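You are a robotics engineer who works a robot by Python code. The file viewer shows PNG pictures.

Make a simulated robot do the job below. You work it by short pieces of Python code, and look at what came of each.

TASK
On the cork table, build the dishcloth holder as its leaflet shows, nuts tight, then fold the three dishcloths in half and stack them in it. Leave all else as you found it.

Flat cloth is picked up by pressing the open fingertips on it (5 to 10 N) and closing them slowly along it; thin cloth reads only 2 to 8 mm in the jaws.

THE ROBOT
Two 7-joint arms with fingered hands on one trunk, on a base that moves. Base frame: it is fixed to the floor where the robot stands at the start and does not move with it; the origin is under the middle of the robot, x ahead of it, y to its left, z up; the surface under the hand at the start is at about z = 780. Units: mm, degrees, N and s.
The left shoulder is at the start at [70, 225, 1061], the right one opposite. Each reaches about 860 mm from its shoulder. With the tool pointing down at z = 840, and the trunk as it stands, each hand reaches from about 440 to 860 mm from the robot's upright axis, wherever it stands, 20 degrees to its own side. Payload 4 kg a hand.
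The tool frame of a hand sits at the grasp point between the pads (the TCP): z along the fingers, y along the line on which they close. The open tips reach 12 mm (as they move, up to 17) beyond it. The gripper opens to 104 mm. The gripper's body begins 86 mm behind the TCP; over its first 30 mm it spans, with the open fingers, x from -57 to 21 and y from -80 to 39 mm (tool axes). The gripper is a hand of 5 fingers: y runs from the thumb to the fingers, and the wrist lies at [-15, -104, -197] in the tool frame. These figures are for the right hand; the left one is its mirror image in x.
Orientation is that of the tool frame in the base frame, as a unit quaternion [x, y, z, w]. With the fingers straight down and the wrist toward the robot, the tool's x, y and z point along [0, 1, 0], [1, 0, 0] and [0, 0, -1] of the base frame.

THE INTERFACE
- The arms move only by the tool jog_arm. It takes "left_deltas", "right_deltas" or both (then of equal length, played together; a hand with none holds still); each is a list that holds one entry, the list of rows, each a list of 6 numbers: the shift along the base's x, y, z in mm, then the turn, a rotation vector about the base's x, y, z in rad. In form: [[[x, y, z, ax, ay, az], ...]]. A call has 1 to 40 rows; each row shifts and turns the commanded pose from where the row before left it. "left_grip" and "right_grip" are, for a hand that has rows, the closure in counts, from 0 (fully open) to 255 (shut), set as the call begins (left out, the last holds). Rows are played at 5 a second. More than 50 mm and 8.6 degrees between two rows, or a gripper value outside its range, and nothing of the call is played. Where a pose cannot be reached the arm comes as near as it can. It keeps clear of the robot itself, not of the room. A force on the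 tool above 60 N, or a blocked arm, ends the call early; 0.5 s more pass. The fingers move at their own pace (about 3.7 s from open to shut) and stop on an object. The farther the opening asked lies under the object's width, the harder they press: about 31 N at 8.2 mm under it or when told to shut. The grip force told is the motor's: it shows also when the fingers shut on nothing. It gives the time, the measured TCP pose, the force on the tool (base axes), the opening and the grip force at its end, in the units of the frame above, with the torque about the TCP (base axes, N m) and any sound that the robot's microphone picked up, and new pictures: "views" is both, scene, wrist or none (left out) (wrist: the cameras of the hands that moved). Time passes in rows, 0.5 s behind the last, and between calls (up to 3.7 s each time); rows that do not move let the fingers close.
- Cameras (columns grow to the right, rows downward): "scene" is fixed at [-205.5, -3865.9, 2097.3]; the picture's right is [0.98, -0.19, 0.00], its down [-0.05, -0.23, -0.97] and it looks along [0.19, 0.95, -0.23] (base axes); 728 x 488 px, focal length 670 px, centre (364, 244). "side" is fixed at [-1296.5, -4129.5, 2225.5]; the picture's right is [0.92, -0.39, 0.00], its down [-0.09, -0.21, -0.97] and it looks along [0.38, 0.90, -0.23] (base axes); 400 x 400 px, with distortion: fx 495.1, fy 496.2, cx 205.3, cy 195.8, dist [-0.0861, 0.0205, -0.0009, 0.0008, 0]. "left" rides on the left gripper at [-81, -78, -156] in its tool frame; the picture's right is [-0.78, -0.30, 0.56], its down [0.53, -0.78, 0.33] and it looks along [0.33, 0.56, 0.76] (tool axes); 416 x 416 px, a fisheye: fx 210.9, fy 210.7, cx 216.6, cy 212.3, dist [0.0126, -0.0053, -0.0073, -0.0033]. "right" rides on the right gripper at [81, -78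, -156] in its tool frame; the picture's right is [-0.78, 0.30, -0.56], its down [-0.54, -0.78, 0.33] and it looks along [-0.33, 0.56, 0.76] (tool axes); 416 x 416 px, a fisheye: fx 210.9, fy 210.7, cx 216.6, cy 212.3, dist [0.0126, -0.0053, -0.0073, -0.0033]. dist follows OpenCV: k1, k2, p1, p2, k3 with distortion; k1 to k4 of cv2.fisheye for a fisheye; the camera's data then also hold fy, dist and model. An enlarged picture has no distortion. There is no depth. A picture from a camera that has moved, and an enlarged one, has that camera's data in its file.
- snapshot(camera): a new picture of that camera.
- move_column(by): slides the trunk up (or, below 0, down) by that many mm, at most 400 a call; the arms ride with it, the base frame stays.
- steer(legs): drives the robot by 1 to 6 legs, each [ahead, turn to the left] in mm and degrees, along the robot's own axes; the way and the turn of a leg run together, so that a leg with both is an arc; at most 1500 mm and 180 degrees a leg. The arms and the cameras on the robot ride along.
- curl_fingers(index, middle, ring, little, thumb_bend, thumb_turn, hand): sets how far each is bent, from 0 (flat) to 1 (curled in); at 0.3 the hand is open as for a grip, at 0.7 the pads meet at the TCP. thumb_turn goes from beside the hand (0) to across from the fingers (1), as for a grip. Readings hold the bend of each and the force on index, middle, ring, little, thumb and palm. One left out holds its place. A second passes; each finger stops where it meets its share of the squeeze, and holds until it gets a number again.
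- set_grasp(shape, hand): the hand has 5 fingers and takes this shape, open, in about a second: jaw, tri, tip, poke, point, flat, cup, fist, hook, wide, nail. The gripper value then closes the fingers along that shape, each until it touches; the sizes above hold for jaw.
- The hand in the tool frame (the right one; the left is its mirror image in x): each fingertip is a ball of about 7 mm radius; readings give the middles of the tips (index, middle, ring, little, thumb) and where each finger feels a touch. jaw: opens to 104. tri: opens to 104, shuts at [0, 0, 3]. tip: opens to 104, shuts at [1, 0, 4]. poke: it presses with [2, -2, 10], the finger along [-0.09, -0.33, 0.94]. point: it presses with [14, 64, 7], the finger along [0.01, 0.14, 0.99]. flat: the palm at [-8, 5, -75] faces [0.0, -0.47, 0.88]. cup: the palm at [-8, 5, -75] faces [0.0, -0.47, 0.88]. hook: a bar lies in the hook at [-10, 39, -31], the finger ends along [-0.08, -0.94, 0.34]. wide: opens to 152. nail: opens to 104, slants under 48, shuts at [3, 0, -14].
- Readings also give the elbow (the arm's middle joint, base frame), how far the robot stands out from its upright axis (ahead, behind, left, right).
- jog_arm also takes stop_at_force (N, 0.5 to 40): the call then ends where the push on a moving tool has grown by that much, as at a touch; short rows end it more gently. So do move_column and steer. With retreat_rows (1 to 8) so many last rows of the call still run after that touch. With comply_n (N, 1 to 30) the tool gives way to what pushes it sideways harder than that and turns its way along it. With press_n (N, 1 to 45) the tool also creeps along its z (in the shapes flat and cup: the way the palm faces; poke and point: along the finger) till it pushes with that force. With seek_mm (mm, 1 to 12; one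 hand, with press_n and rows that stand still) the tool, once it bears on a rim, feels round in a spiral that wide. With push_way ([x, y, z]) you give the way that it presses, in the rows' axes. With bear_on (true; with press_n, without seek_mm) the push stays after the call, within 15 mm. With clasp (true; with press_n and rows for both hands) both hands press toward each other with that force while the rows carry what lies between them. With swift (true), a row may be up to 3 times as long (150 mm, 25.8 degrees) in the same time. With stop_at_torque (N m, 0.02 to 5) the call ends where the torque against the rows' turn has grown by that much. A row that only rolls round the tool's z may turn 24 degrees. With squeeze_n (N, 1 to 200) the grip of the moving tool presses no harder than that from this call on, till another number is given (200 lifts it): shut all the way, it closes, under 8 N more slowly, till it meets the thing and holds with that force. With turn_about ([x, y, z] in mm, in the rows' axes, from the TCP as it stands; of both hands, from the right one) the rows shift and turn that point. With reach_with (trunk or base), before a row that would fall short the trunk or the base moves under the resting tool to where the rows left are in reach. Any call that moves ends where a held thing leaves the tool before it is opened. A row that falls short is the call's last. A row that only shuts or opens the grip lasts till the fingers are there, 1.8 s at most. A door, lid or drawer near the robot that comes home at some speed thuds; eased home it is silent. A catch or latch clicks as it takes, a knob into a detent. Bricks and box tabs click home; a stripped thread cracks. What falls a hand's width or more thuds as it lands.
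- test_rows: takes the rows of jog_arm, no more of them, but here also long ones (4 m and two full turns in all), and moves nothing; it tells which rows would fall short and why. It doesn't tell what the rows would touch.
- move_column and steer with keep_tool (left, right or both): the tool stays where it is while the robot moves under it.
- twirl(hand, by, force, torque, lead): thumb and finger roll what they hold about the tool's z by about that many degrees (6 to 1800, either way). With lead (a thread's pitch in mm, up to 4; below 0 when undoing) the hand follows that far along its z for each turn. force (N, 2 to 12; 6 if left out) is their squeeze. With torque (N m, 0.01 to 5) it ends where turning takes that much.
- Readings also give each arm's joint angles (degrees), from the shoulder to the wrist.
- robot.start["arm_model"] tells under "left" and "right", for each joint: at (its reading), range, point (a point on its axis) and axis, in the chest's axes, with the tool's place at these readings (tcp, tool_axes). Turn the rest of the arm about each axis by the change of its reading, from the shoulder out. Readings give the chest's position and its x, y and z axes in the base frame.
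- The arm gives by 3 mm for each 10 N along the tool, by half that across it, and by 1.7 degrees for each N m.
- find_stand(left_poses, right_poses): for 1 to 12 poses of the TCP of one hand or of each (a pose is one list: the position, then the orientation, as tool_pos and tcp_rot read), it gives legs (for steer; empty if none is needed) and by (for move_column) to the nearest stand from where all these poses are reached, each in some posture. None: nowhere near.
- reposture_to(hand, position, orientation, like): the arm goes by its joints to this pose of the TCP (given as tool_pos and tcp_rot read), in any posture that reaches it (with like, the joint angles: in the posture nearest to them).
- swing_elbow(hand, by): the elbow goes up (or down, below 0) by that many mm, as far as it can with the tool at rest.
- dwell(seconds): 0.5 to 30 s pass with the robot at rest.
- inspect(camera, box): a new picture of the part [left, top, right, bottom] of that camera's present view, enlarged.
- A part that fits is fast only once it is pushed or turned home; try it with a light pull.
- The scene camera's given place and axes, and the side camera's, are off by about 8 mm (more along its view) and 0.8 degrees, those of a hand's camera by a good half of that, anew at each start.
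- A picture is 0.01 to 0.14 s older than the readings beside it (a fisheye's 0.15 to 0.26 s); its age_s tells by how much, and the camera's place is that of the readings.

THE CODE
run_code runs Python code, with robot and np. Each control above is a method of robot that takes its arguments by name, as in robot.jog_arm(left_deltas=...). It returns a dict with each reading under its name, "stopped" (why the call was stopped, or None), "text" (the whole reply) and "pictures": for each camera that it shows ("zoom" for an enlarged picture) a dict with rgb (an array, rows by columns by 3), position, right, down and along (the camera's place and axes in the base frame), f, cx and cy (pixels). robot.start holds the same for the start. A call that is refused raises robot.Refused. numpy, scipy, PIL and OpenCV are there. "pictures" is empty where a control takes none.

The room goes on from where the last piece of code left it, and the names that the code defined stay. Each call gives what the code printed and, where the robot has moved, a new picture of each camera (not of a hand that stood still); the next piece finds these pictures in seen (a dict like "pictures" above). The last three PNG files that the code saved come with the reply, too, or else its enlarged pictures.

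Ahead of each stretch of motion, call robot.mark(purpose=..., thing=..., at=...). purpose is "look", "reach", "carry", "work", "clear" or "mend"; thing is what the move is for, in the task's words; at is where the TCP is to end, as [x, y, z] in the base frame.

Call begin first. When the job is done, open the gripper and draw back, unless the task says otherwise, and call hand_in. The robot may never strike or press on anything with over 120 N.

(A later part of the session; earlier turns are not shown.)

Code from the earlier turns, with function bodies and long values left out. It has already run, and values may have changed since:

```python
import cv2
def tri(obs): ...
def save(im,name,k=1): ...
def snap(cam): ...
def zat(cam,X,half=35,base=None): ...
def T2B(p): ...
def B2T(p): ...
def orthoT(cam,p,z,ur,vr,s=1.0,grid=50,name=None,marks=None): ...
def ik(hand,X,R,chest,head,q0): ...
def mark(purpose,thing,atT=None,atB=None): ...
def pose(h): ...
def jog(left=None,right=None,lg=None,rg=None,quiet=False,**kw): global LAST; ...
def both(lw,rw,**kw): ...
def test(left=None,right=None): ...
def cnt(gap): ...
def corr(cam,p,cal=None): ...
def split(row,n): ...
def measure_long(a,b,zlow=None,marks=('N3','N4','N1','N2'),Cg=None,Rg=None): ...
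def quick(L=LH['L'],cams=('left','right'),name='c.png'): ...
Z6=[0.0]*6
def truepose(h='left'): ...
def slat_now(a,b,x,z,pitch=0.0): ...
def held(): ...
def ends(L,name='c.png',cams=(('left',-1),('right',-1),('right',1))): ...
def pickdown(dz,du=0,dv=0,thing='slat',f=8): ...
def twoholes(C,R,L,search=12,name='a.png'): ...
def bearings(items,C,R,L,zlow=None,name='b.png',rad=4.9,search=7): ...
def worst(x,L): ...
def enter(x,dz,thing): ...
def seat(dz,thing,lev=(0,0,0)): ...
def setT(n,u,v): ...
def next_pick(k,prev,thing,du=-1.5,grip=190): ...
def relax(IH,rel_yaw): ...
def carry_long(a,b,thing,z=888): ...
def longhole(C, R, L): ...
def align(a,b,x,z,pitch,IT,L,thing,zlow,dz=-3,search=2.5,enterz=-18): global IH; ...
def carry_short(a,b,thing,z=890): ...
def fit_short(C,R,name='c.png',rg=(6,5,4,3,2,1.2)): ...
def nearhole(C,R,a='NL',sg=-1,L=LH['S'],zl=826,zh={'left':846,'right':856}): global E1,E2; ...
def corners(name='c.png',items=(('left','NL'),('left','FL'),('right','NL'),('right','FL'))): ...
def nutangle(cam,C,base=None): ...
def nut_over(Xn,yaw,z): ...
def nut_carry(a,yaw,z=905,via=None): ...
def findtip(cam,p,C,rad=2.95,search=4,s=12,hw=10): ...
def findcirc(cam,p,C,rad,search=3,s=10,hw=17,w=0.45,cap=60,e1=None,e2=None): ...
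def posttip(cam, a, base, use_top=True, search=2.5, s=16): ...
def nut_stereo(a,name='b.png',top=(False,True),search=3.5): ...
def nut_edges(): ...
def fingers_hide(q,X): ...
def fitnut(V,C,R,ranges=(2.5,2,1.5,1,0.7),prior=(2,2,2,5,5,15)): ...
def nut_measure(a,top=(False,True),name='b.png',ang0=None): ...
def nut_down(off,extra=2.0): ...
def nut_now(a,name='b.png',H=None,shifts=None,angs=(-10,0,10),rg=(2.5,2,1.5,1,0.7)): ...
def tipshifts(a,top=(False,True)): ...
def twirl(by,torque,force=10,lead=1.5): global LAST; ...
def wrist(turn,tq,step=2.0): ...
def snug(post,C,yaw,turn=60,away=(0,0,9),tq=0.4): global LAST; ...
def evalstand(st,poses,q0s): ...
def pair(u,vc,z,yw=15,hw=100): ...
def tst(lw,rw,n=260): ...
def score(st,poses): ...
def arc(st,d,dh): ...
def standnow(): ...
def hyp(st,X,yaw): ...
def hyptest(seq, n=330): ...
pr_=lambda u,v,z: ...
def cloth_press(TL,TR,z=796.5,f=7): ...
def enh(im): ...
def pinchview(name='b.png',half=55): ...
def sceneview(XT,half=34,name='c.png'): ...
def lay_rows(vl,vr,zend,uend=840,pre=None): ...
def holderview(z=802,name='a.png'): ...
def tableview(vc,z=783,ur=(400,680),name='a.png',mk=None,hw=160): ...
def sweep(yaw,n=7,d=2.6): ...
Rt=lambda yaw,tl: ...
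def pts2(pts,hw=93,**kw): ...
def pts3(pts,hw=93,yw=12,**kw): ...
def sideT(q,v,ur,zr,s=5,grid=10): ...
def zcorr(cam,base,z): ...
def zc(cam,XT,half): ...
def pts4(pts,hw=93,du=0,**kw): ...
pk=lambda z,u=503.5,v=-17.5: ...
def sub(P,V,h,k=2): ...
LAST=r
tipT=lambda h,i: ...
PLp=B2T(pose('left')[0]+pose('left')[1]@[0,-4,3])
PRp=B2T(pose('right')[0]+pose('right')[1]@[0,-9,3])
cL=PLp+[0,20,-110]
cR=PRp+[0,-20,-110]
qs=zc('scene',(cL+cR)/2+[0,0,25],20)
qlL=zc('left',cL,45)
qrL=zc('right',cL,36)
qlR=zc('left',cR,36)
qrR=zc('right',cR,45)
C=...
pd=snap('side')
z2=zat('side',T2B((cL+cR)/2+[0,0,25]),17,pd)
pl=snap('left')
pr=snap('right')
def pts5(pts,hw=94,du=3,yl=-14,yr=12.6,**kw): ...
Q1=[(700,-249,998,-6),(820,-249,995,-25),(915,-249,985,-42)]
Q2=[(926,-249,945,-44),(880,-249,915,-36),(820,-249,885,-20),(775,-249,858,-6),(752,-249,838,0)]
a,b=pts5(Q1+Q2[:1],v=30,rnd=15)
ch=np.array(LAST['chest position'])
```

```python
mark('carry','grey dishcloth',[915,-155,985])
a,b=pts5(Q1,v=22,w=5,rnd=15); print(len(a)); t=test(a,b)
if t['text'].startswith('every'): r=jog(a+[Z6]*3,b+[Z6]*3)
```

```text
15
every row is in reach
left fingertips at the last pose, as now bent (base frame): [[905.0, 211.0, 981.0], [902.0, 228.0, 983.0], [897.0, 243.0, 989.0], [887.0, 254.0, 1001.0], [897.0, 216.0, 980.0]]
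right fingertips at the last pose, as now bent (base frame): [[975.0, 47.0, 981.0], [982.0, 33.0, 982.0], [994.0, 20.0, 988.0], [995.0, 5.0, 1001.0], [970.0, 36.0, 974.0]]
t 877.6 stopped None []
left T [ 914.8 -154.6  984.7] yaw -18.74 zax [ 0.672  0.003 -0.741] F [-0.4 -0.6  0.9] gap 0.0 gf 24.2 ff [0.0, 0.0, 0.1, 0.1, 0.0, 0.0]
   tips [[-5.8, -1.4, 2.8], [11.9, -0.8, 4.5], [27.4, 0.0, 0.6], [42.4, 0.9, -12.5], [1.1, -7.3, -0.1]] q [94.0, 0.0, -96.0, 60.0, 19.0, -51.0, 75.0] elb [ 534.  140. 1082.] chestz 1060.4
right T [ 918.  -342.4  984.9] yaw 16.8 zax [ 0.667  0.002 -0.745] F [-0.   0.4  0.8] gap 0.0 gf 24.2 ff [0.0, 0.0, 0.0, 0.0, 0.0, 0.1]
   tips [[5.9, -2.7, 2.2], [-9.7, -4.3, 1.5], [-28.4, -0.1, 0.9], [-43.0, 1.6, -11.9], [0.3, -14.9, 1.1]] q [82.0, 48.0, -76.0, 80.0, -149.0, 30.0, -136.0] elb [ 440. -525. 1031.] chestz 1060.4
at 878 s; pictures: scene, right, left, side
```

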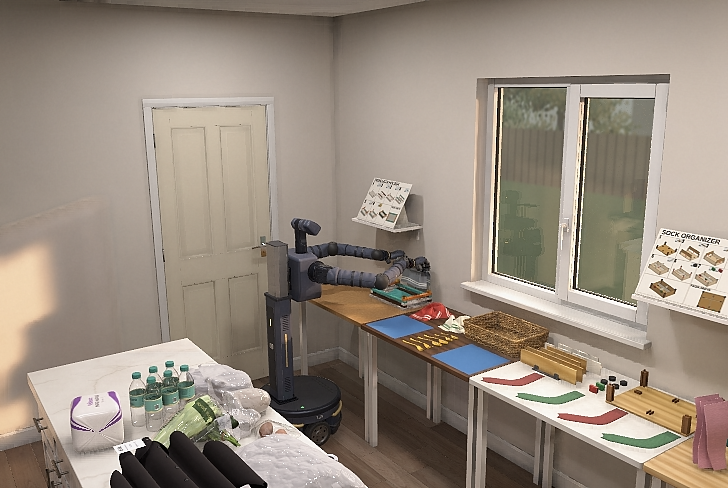

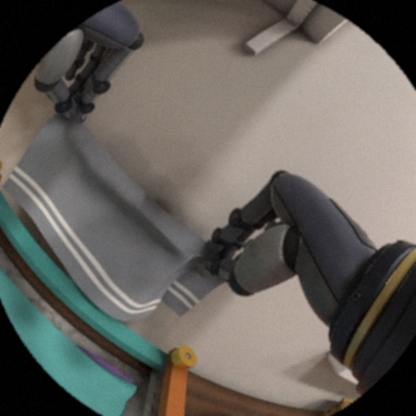

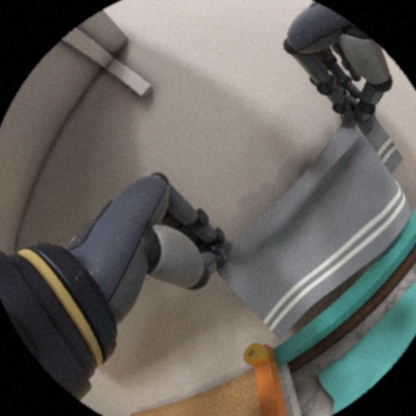

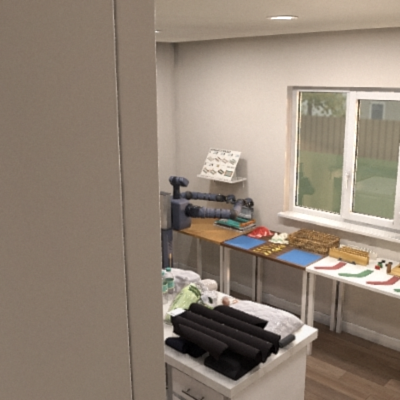

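```python
PLp=B2T(pose('left')[0]+pose('left')[1]@[0,-4,3]); PRp=B2T(pose('right')[0]+pose('right')[1]@[0,-9,3]); print(PLp,PRp)
cL=PLp+[0,20,-110]; cR=PRp+[0,-20,-110]
qs=zc('scene',(cL+cR)/2+[0,0,35],22); pl=corr('left',snap('left')); pr=corr('right',snap('right'))
save(cv2.resize(qs['rgb'],None,fx=1.5,fy=1.5),'a.png'); save(np.hstack([cv2.resize(pl['rgb'],(832,832)),cv2.resize(pr['rgb'],(832,832))]),'b.png')
```

```text
[ 913.94222451 -153.64946348  979.87390826] [ 913.45307789 -344.3723656   976.80209534]
at 878 s; pictures: a.png, b.png
```

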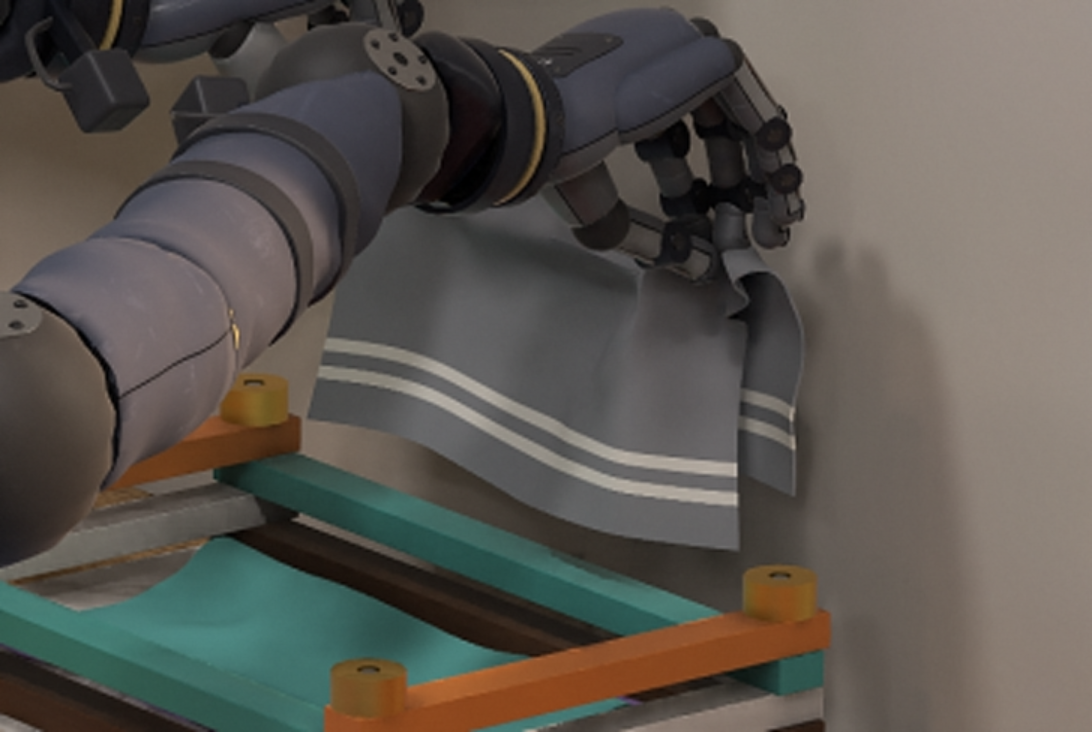

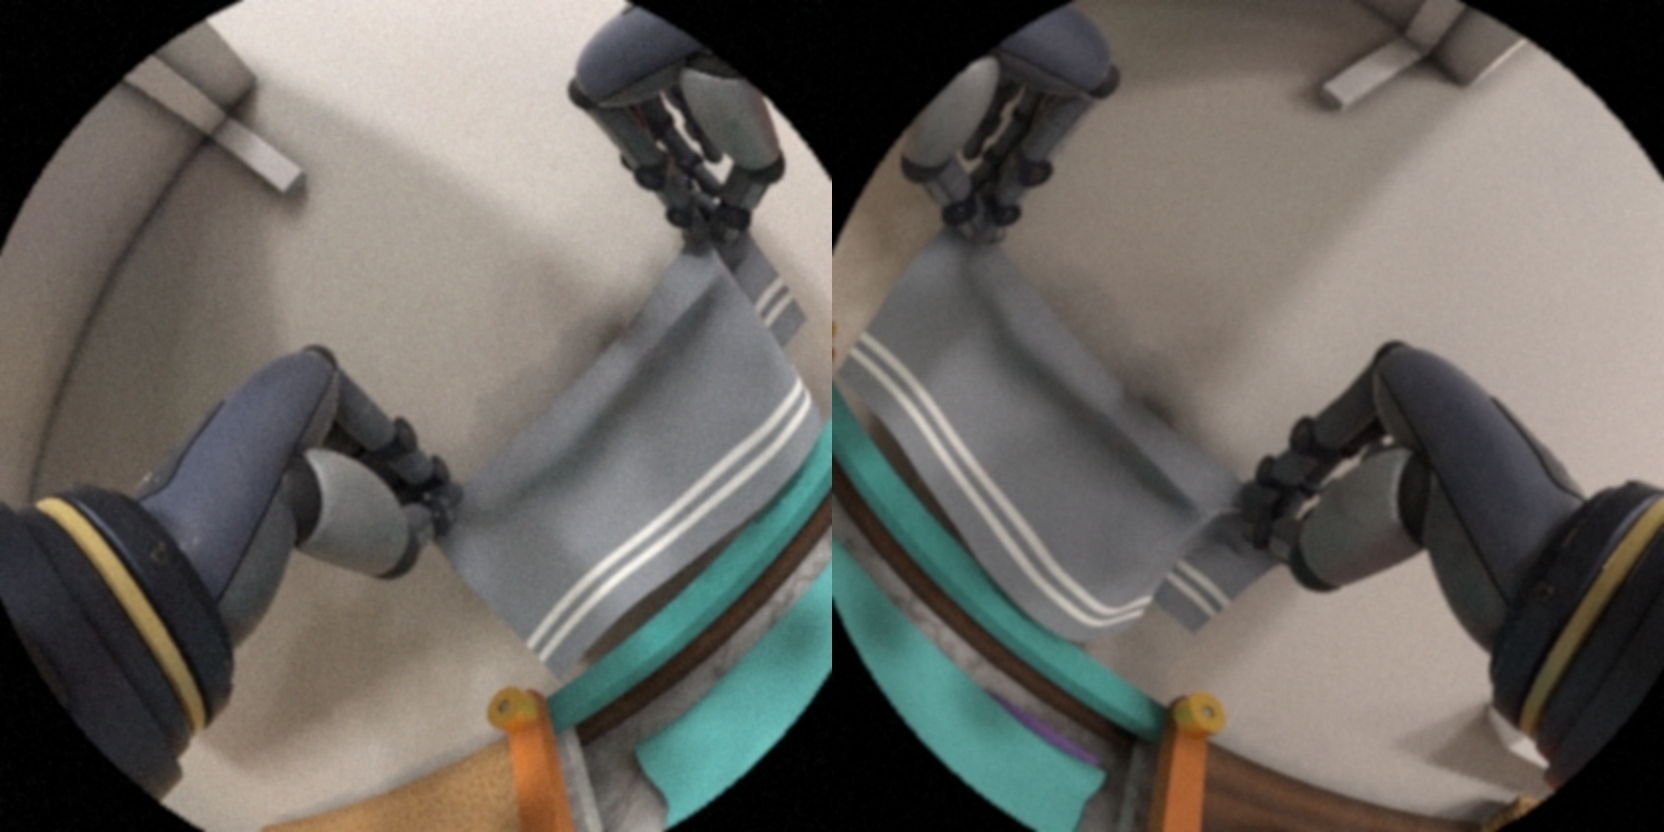

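```python
s=lambda x,y:(x/1.5,y/1.5); h=lambda x,y:(x/2,y/2); g=lambda x,y:((x-832)/2,y/2)
C={'nearL':[(qs,s(308,419)),(pl,h(558,679)),(pr,g(833,378))],'farR':[(qs,s(795,496)),(pl,h(806,319)),(pr,g(1195,632))],'nearR':[(qs,s(737,550)),(pr,g(1132,627))]}
for k,o in C.items():
    X,e=tri(o); X=B2T(X); P=PLp if k[-1]=='L' else PRp
    print(k,X.round(),(X-P).round(),np.linalg.norm(X-P).round(),e)
# near hem: intersect the scene's hem curve with the right camera's hem curve
hs=[s(*p) for p in [(308,419),(360,424),(420,442),(480,474),(540,508),(600,527),(660,539),(737,550)]]
hr=np.array([g(*p) for p in [(833,378),(870,410),(905,452),(945,515),(990,575),(1040,622),(1080,640),(1110,638),(1132,627)]])
hd=np.stack([np.interp(np.linspace(0,8,300),range(9),hr[:,k]) for k in range(2)],1)
for p in hs:
    best=min(((np.abs(tri([(qs,p),(pr,tuple(q))])[1][1]).sum(),tuple(q)) for q in hd[::3]))
    print(B2T(tri([(qs,p),(pr,best[1])])[0]).round(),round(best[0],1))
```

```text
nearL [ 893. -123.  859.] [ -21.   30. -120.] 126.0 [array([1.7, 0.2]), array([1.2, 0.5]), array([-0.2, -1.6])]
farR [ 928. -379.  885.] [ 15. -34. -92.] 99.0 [array([ 1.4, -2.5]), array([-0.6,  0.1]), array([-0.8,  1.6])]
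nearR [ 926. -350.  858.] [  13.   -5. -119.] 119.0 [array([ 4.1, -5. ]), array([-2.3,  1.9])]
[ 890. -127.  861.] 0.5
[ 897. -150.  863.] 0.3
[ 906. -177.  861.] 0.3
[ 904. -216.  857.] 0.3
[ 892. -270.  859.] 0.1
[ 890. -308.  861.] 0.2
[ 901. -331.  860.] 0.2
[ 925. -347.  855.] 0.2
at 878 s; pictures: none, as the robot has not moved
```

```python
mark('carry','grey dishcloth',[932,-155,942])
a,b=pts5([(931,-249,978,-48),(932,-249,942,-48)],du=2,v=8,w=3,rnd=6); t=test(a,b)
if t['text'].startswith('every'): r=jog(a,b,stop_at_force=8)
```

```text
every row is in reach
left fingertips at the last pose, as now bent (base frame): [[921.0, 217.0, 938.0], [918.0, 235.0, 941.0], [912.0, 249.0, 947.0], [901.0, 260.0, 959.0], [913.0, 223.0, 937.0]]
right fingertips at the last pose, as now bent (base frame): [[991.0, 53.0, 938.0], [998.0, 39.0, 940.0], [1009.0, 26.0, 946.0], [1008.0, 10.0, 958.0], [987.0, 43.0, 931.0]]
t 881.1 stopped None []
left T [ 932.8 -154.5  941.8] yaw -20.23 zax [ 0.738  0.    -0.675] F [-0.4 -0.8  2.6] gap 0.0 gf 24.2 ff [0.1, 0.0, 0.1, 0.0, 0.0, 0.0]
   tips [[-5.8, -1.4, 2.8], [11.9, -0.8, 4.5], [27.4, 0.0, 0.6], [42.4, 0.9, -12.5], [1.1, -7.3, -0.1]] q [88.0, -2.0, -98.0, 55.0, 4.0, -48.0, 85.0] elb [ 533.  130. 1044.] chestz 1058.9
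right T [ 934.3 -343.1  941.4] yaw 18.56 zax [ 0.745 -0.    -0.668] F [1.  0.6 0.6] gap 0.0 gf 24.7 ff [0.0, 0.0, 0.0, 0.0, 0.0, 0.0]
   tips [[5.9, -2.7, 2.2], [-9.7, -4.3, 1.5], [-28.4, -0.1, 0.9], [-43.0, 1.6, -11.9], [0.3, -14.9, 1.1]] q [63.0, 42.0, -54.0, 77.0, -164.0, 25.0, -140.0] elb [ 439. -500.  951.] chestz 1058.9
at 881 s; pictures: scene, right, left, side
```

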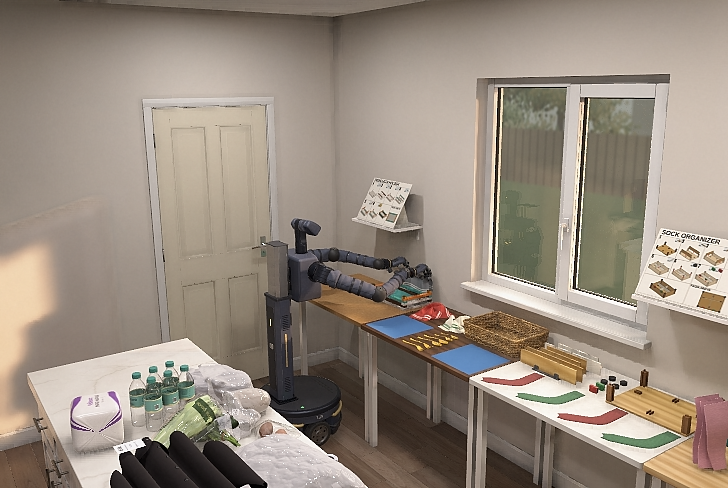

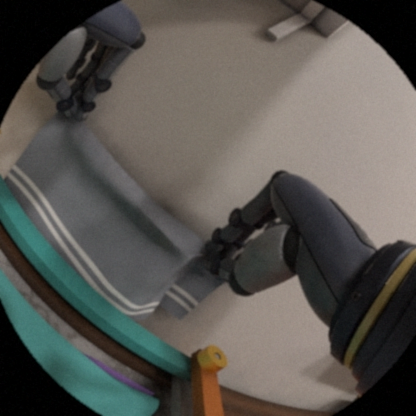

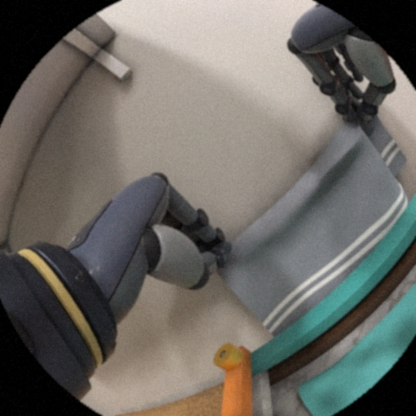

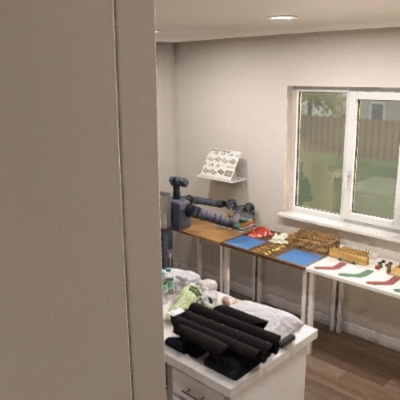

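```python
qs=zc('scene',[900,-250,870],22); pl=corr('left',snap('left')); pr=corr('right',snap('right'))
save(cv2.resize(qs['rgb'],None,fx=1.5,fy=1.5),'a.png'); save(np.hstack([cv2.resize(pl['rgb'],(700,700)),cv2.resize(pr['rgb'],(700,700))]),'b.png')
```

```text
at 881 s; pictures: a.png, b.png
```

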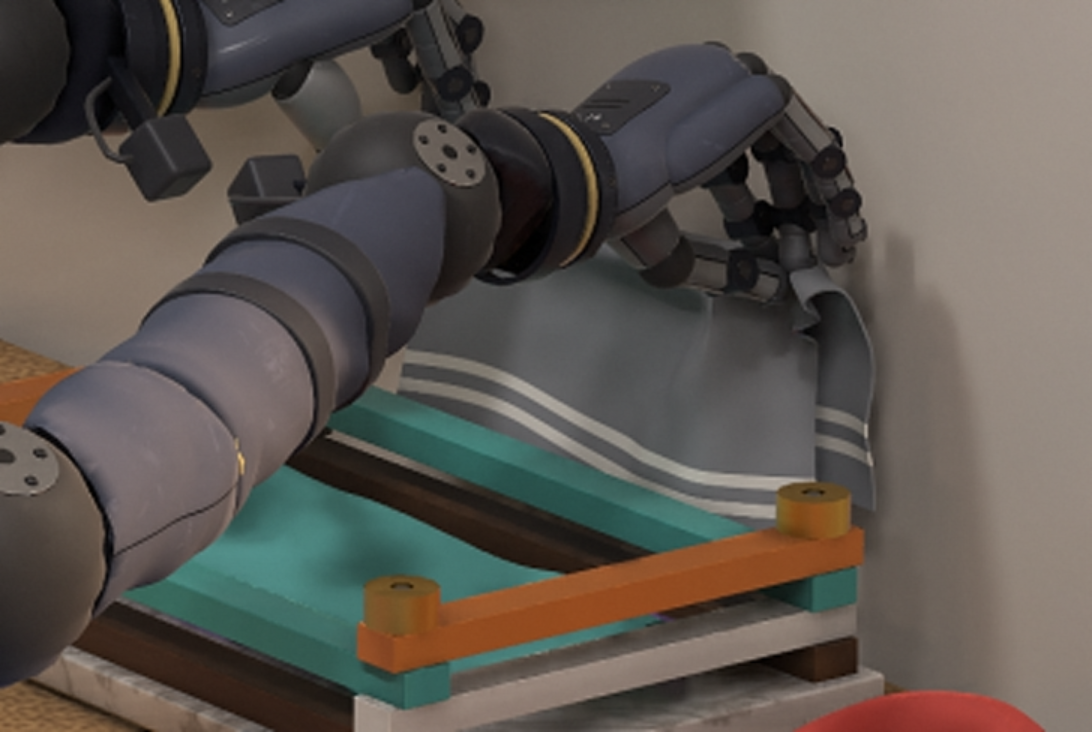

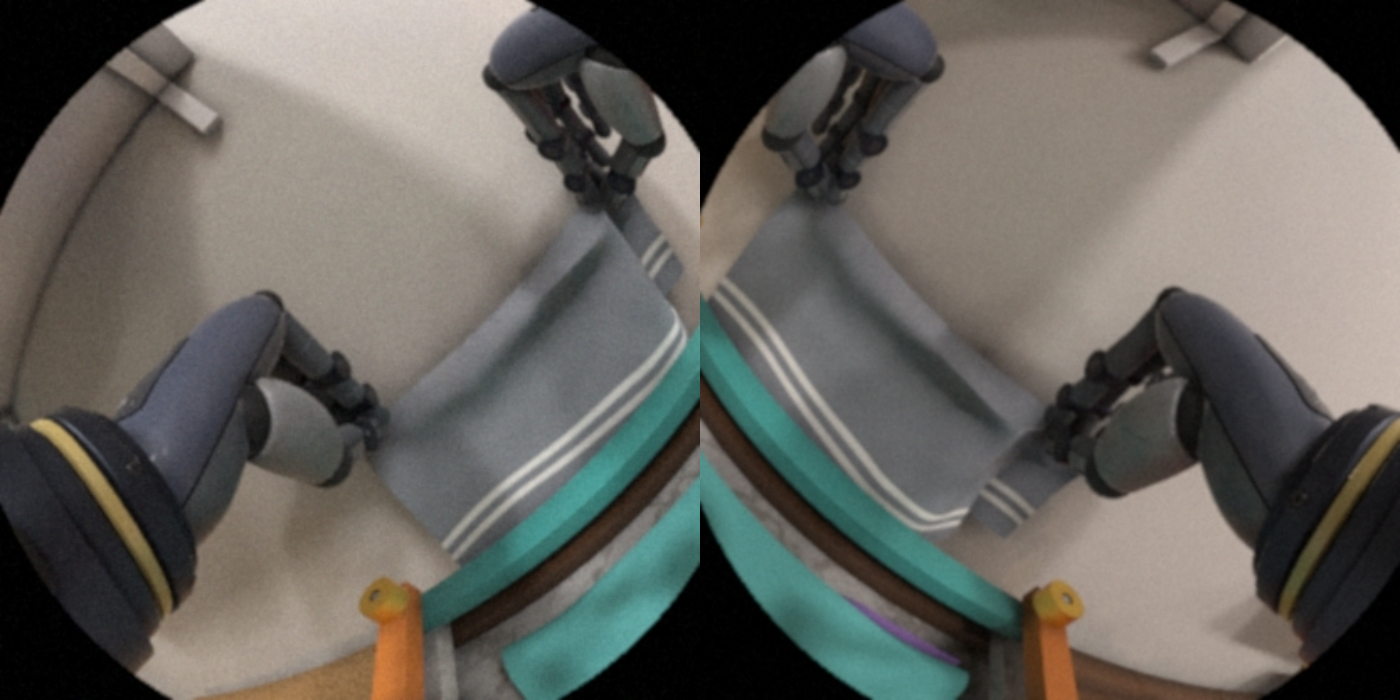

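```python
mark('carry','grey dishcloth',[749,-155,836])
Q3=[(900,-249,928,-36),(852,-249,902,-21),(797,-249,870,-7),(762,-249,847,-1),(749,-249,836,0)]
a,b=pts5(Q3,du=3,v=12,w=4,rnd=12); print(len(a)); t=test(a,b)
if t['text'].startswith('every'): r=jog(a,b)
```

```text
20
every row is in reach
left fingertips at the last pose, as now bent (base frame): [[749.0, 144.0, 833.0], [746.0, 162.0, 832.0], [745.0, 178.0, 836.0], [743.0, 193.0, 848.0], [742.0, 150.0, 836.0]]
right fingertips at the last pose, as now bent (base frame): [[820.0, -19.0, 835.0], [829.0, -32.0, 835.0], [842.0, -45.0, 836.0], [852.0, -56.0, 849.0], [814.0, -31.0, 836.0]]
t 885.8 stopped None []
left T [ 748.8 -154.8  835.8] yaw -13.92 zax [ 0.007  0.004 -1.   ] F [-0.3  1.1  0.5] gap 0.0 gf 24.2 ff [0.1, 0.1, 0.0, 0.0, 0.0, 0.0]
   tips [[-5.8, -1.4, 2.8], [13.1, -0.7, 4.0], [27.4, 0.0, 0.6], [42.4, 0.9, -12.5], [1.1, -7.3, -0.1]] q [88.0, 6.0, -93.0, 78.0, 56.0, -69.0, 65.0] elb [ 535.  172. 1050.] chestz 1060.0
right T [ 752.2 -343.   836.4] yaw 12.59 zax [-0.002 -0.001 -1.   ] F [ 0.4  0.  -0.2] gap 0.0 gf 24.1 ff [0.0, 0.0, 0.0, 0.0, 0.0, 0.0]
   tips [[5.9, -2.7, 2.2], [-9.7, -4.3, 1.5], [-28.4, -0.1, 0.9], [-43.0, 1.6, -11.9], [0.3, -14.9, 1.1]] q [70.0, 56.0, -68.0, 96.0, -117.0, 64.0, -152.0] elb [ 399. -554. 1000.] chestz 1060.0
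at 886 s; pictures: scene, right, left, side
```

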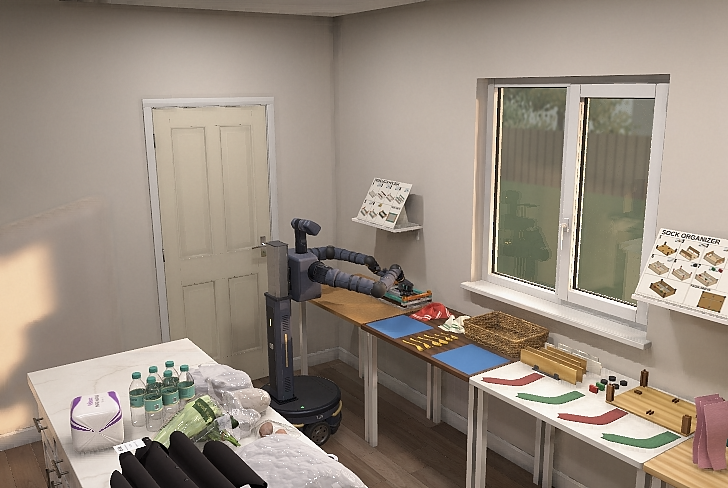

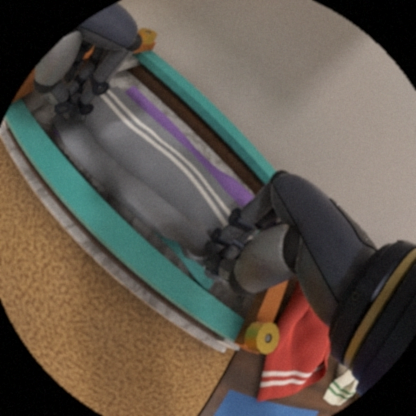

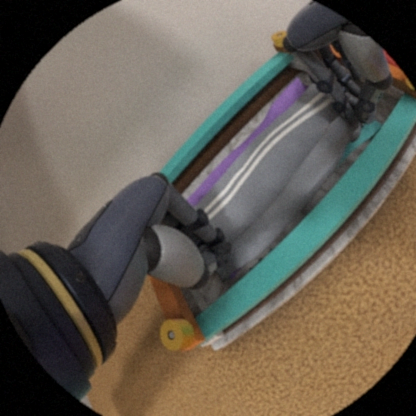

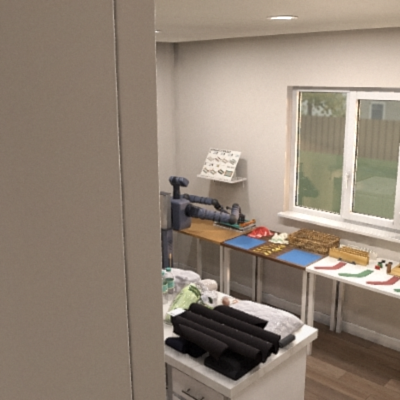

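```python
holderview(818,'a.png')
q2=zc('left',[840,-350,820],40); q3=zc('right',[840,-150,820],40)
save(np.hstack([cv2.resize(q3['rgb'],(700,700)),cv2.resize(q2['rgb'],(700,700))]),'b.png')
sceneview([800,-250,830],22,'c.png')
```

```text
at 886 s; pictures: a.png, b.png, c.png
```

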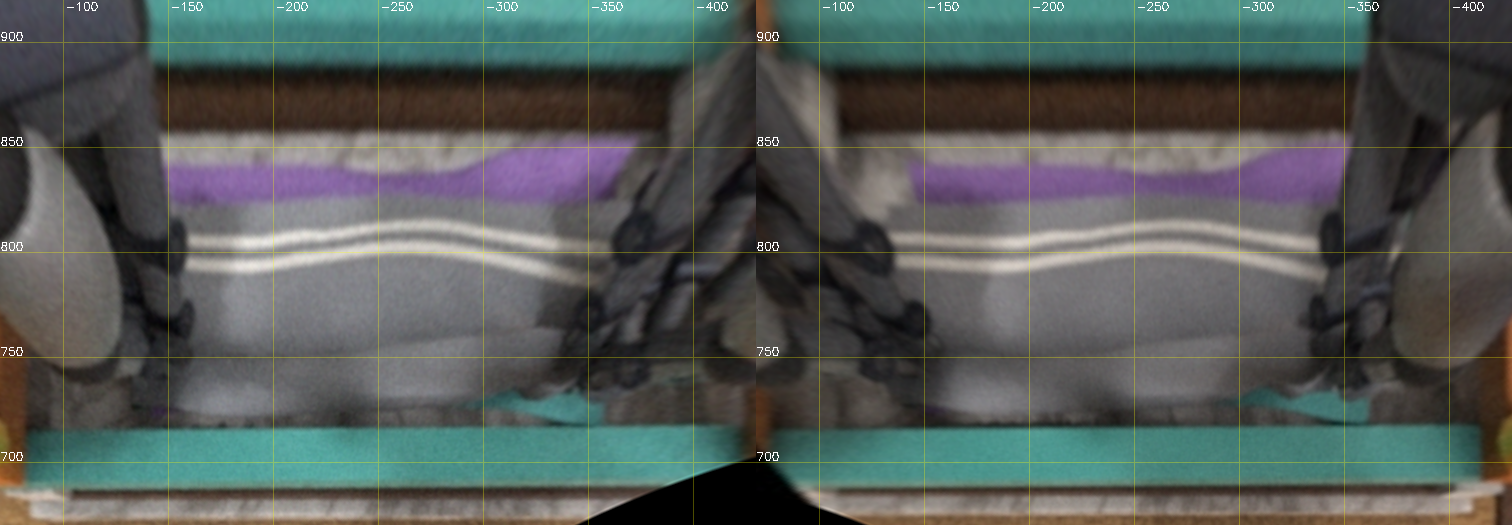

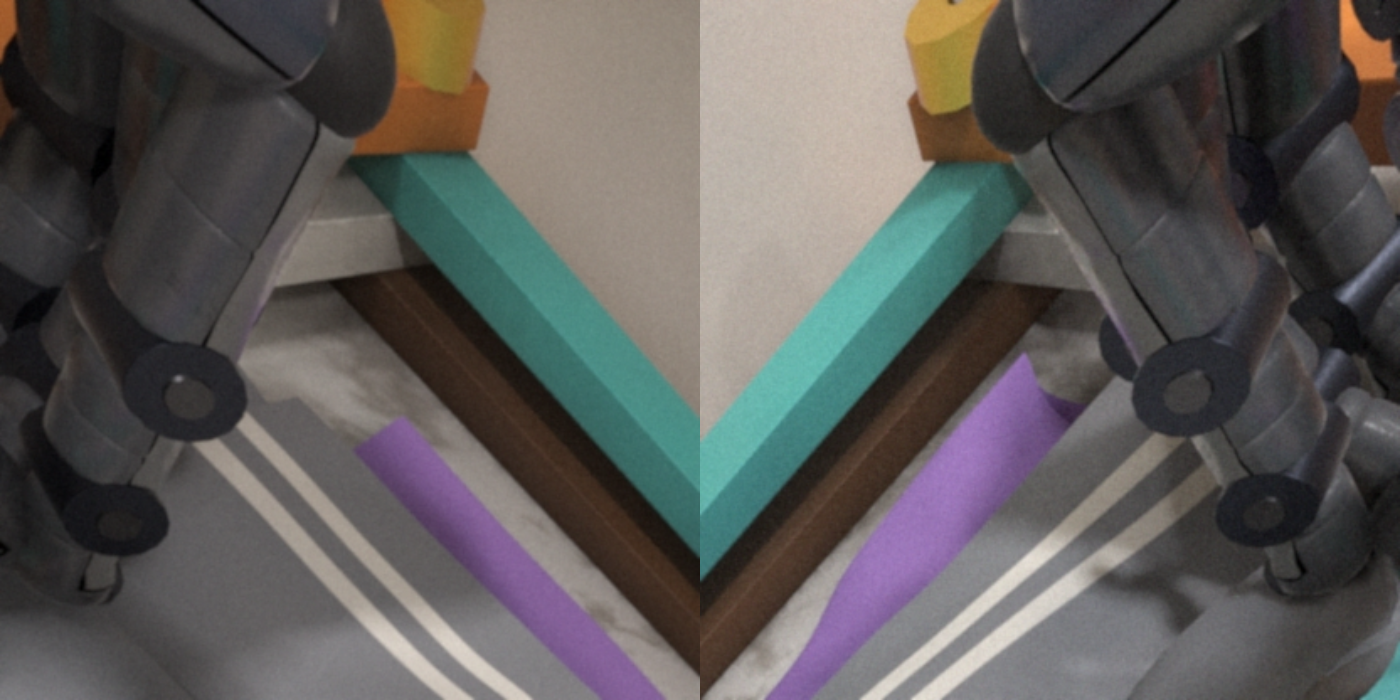

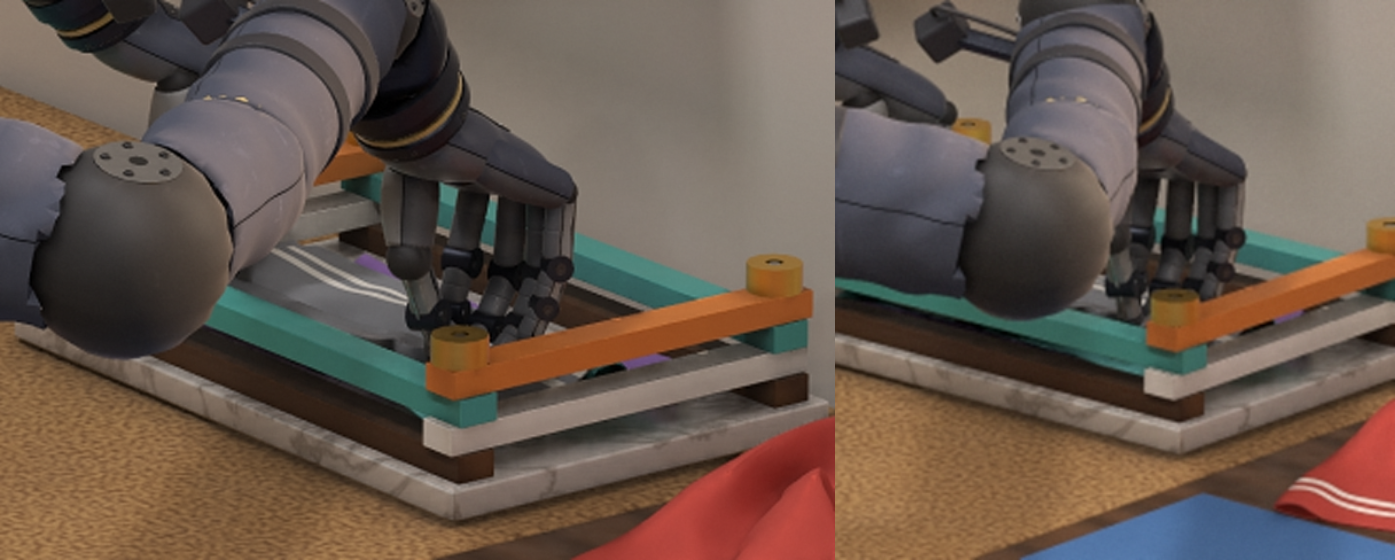

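```python
q1=zc('scene',[800,-375,812],11); save(cv2.resize(q1['rgb'],None,fx=1.8,fy=1.8,interpolation=cv2.INTER_CUBIC),'a.png')
q2=zc('left',[790,-372,810],32); q3=zc('right',[790,-125,810],32)
br=lambda im: np.clip((im/255.)**0.65*255,0,255).astype(np.uint8)
save(br(np.hstack([cv2.resize(q3['rgb'],(700,700)),cv2.resize(q2['rgb'],(700,700))])),'b.png')
q2=zc('right',[735,-345,810],50); q3=zc('left',[735,-150,810],50)
save(br(np.hstack([cv2.resize(q3['rgb'],(700,700)),cv2.resize(q2['rgb'],(700,700))])),'c.png')
```

```text
at 886 s; pictures: a.png, b.png, c.png
```

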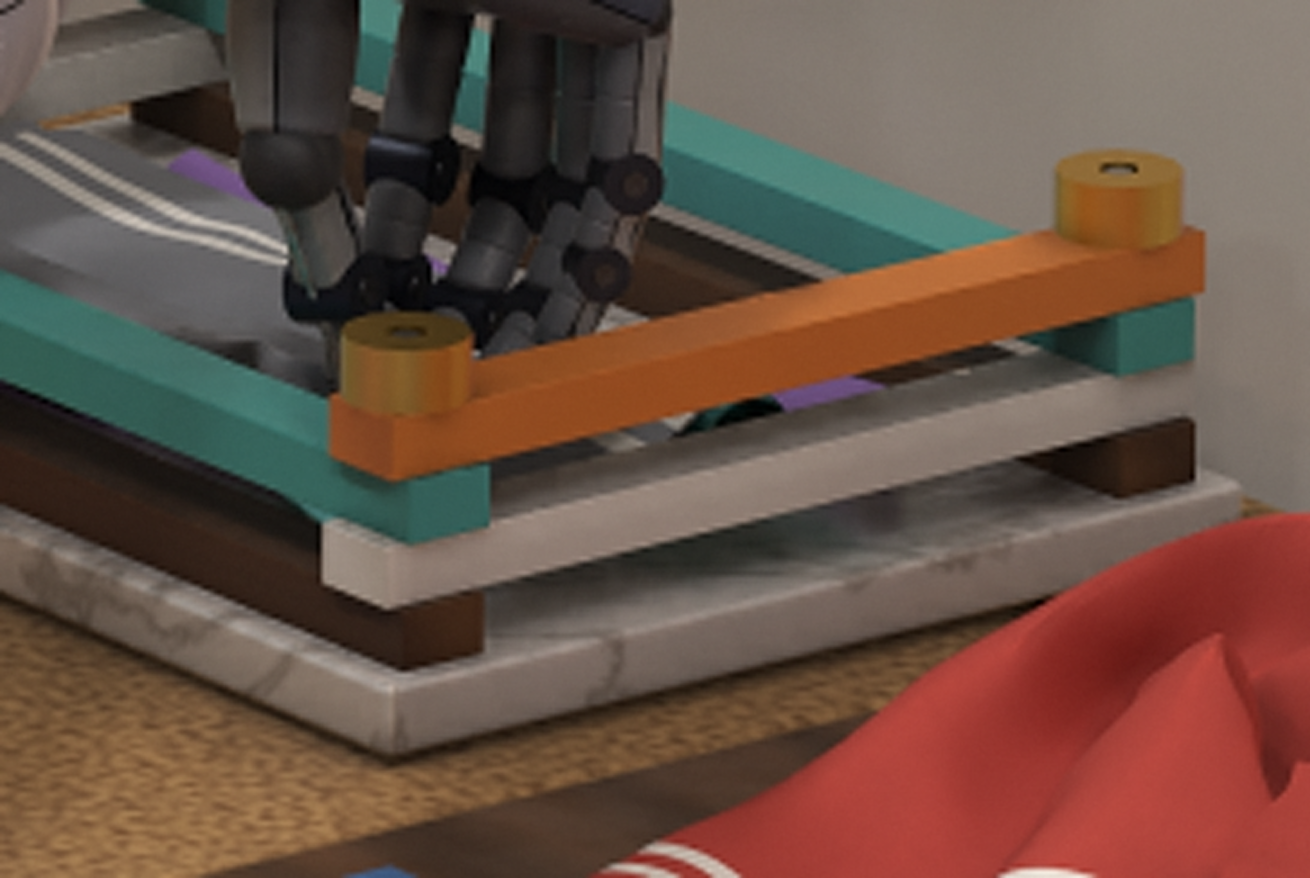

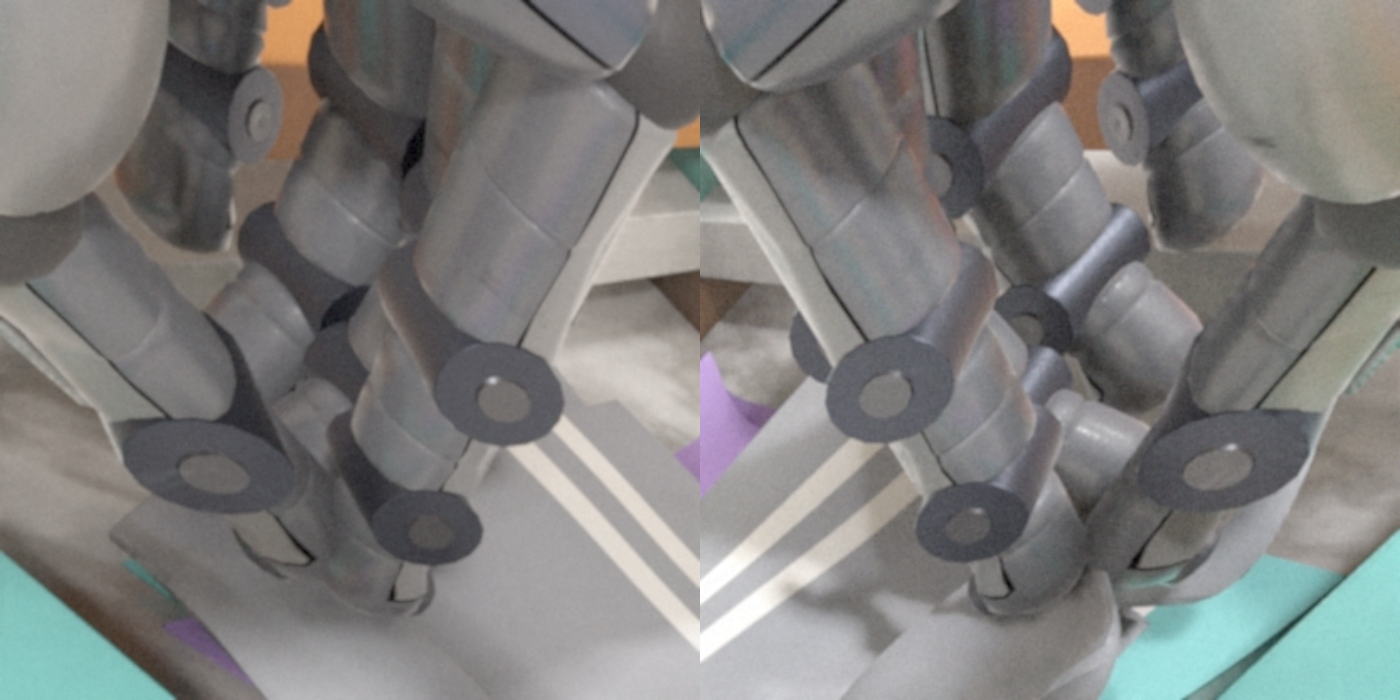

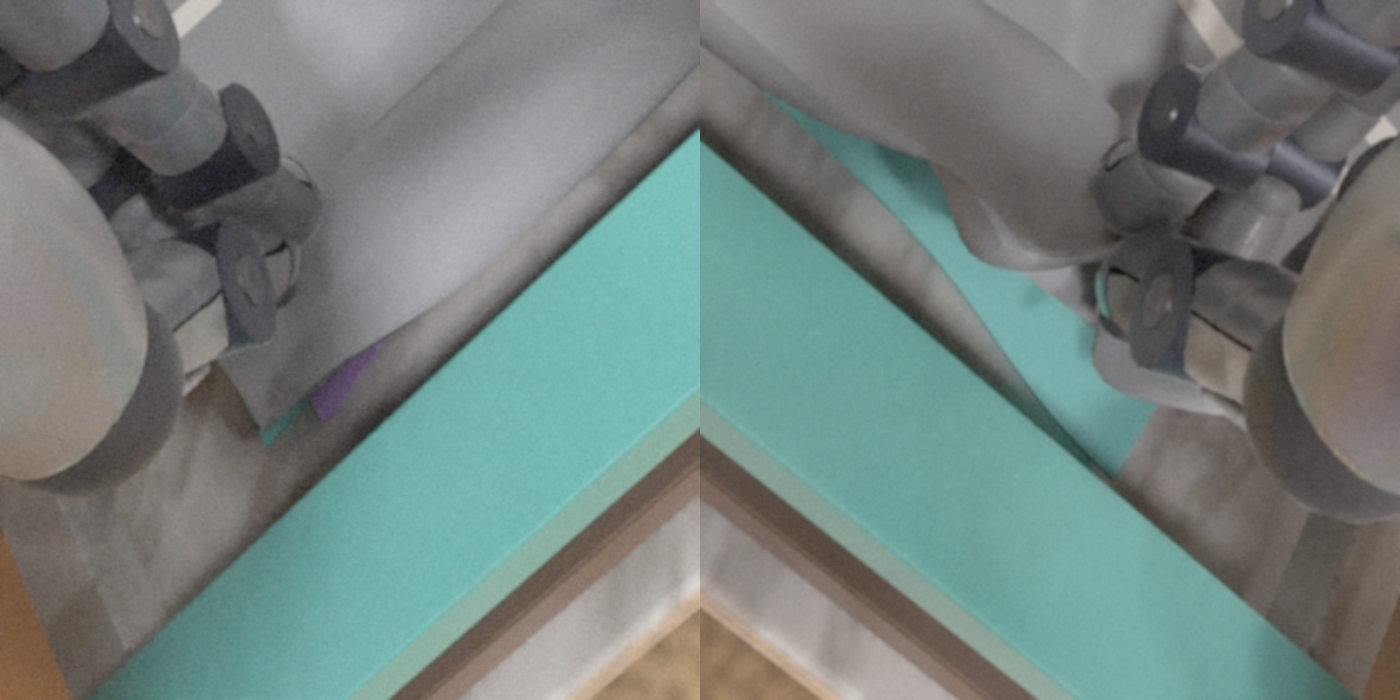

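```python
import inspect as _i
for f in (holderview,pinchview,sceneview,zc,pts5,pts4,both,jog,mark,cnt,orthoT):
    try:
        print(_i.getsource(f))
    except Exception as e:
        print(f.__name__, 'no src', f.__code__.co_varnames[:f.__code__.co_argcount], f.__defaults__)
print(pose('left'),pose('right'))
sceneview([790,-249,815],200,'s1')
holderview(815,'h1')
```

```text
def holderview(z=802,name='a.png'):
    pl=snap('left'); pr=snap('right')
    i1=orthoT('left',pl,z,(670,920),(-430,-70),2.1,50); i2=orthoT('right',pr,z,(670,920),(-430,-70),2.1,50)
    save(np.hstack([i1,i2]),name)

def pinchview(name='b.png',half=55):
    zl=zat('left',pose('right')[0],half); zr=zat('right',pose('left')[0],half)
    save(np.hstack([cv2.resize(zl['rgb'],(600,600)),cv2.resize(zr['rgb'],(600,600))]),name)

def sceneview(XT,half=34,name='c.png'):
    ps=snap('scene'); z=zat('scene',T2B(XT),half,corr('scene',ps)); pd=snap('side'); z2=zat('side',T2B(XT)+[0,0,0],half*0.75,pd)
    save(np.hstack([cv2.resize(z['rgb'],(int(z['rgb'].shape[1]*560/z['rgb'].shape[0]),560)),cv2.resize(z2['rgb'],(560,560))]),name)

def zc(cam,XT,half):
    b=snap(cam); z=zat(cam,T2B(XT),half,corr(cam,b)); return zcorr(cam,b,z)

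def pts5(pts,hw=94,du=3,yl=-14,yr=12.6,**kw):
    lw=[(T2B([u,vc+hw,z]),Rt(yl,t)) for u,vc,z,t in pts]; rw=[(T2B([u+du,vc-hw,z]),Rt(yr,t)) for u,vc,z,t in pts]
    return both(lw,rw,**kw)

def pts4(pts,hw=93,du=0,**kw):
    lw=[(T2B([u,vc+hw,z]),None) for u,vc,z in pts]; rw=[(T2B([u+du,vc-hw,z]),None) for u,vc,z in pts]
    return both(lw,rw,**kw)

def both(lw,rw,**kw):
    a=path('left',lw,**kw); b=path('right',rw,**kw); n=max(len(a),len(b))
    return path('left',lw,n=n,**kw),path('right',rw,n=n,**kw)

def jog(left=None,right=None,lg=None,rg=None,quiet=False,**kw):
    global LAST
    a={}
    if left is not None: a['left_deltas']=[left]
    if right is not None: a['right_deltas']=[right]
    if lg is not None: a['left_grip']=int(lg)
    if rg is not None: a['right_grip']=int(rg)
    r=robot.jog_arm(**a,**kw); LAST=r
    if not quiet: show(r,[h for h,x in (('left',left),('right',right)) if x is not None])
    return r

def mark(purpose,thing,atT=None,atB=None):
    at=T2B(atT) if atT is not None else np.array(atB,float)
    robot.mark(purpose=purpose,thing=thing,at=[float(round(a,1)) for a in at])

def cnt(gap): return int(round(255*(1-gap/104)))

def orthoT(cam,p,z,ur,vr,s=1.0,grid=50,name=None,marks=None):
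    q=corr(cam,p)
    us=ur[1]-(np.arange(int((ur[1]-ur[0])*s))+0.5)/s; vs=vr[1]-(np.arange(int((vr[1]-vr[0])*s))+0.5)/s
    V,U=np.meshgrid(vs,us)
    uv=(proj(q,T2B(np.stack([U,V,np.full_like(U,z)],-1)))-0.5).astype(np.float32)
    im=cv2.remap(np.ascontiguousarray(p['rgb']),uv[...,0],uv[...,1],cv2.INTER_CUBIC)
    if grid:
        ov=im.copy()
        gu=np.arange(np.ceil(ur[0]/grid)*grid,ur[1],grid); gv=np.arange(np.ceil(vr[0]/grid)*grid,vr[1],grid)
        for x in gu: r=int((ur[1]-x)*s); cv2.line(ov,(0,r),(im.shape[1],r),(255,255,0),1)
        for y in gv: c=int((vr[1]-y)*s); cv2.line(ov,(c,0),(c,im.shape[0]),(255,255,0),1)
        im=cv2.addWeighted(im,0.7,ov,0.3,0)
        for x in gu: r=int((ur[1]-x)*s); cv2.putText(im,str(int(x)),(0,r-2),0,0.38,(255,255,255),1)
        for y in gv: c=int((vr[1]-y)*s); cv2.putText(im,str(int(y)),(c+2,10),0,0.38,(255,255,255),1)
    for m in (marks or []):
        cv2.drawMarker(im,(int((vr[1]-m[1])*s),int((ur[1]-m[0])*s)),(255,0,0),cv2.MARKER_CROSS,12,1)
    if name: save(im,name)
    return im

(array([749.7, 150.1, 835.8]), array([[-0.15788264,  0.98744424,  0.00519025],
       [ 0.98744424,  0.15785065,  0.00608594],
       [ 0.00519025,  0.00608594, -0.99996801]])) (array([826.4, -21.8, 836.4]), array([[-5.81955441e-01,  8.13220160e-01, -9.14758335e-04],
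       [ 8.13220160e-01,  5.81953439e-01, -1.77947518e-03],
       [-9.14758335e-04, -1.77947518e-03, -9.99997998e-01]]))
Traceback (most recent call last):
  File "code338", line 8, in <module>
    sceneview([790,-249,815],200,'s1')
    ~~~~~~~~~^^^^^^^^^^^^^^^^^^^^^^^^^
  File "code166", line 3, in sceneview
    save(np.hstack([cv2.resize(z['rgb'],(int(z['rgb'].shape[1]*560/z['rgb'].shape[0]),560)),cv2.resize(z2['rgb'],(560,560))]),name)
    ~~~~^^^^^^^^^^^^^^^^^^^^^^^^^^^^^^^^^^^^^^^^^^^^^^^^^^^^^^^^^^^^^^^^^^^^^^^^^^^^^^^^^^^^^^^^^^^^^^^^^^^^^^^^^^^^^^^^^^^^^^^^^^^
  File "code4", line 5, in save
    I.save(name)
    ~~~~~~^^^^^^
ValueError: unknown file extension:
at 886 s; pictures: 2191_zoom.png, 2193_zoom.png
```

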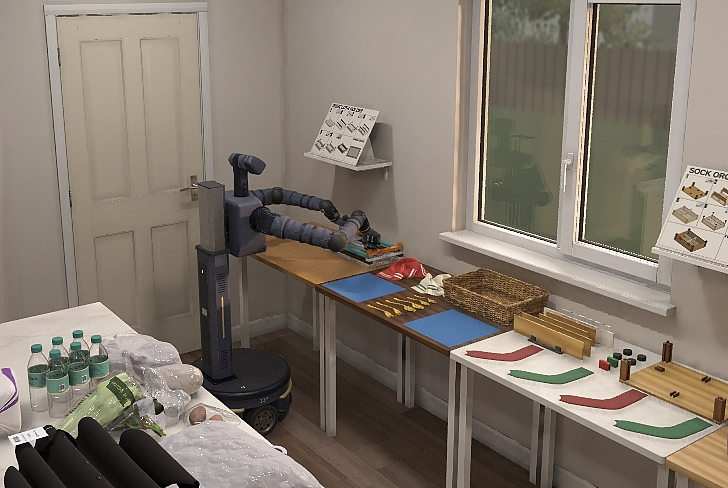

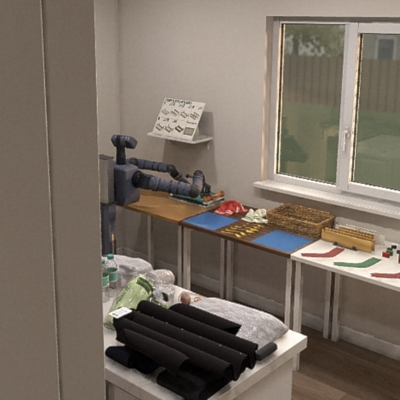

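```python
sceneview([790,-249,815],36,'c.png')
holderview(815,'a.png')
pl=snap('left'); pr=snap('right')
save(np.hstack([cv2.resize(pl['rgb'],(832,832),interpolation=cv2.INTER_CUBIC),cv2.resize(pr['rgb'],(832,832),interpolation=cv2.INTER_CUBIC)]),'b.png')
```

```text
at 886 s; pictures: c.png, a.png, b.png
```

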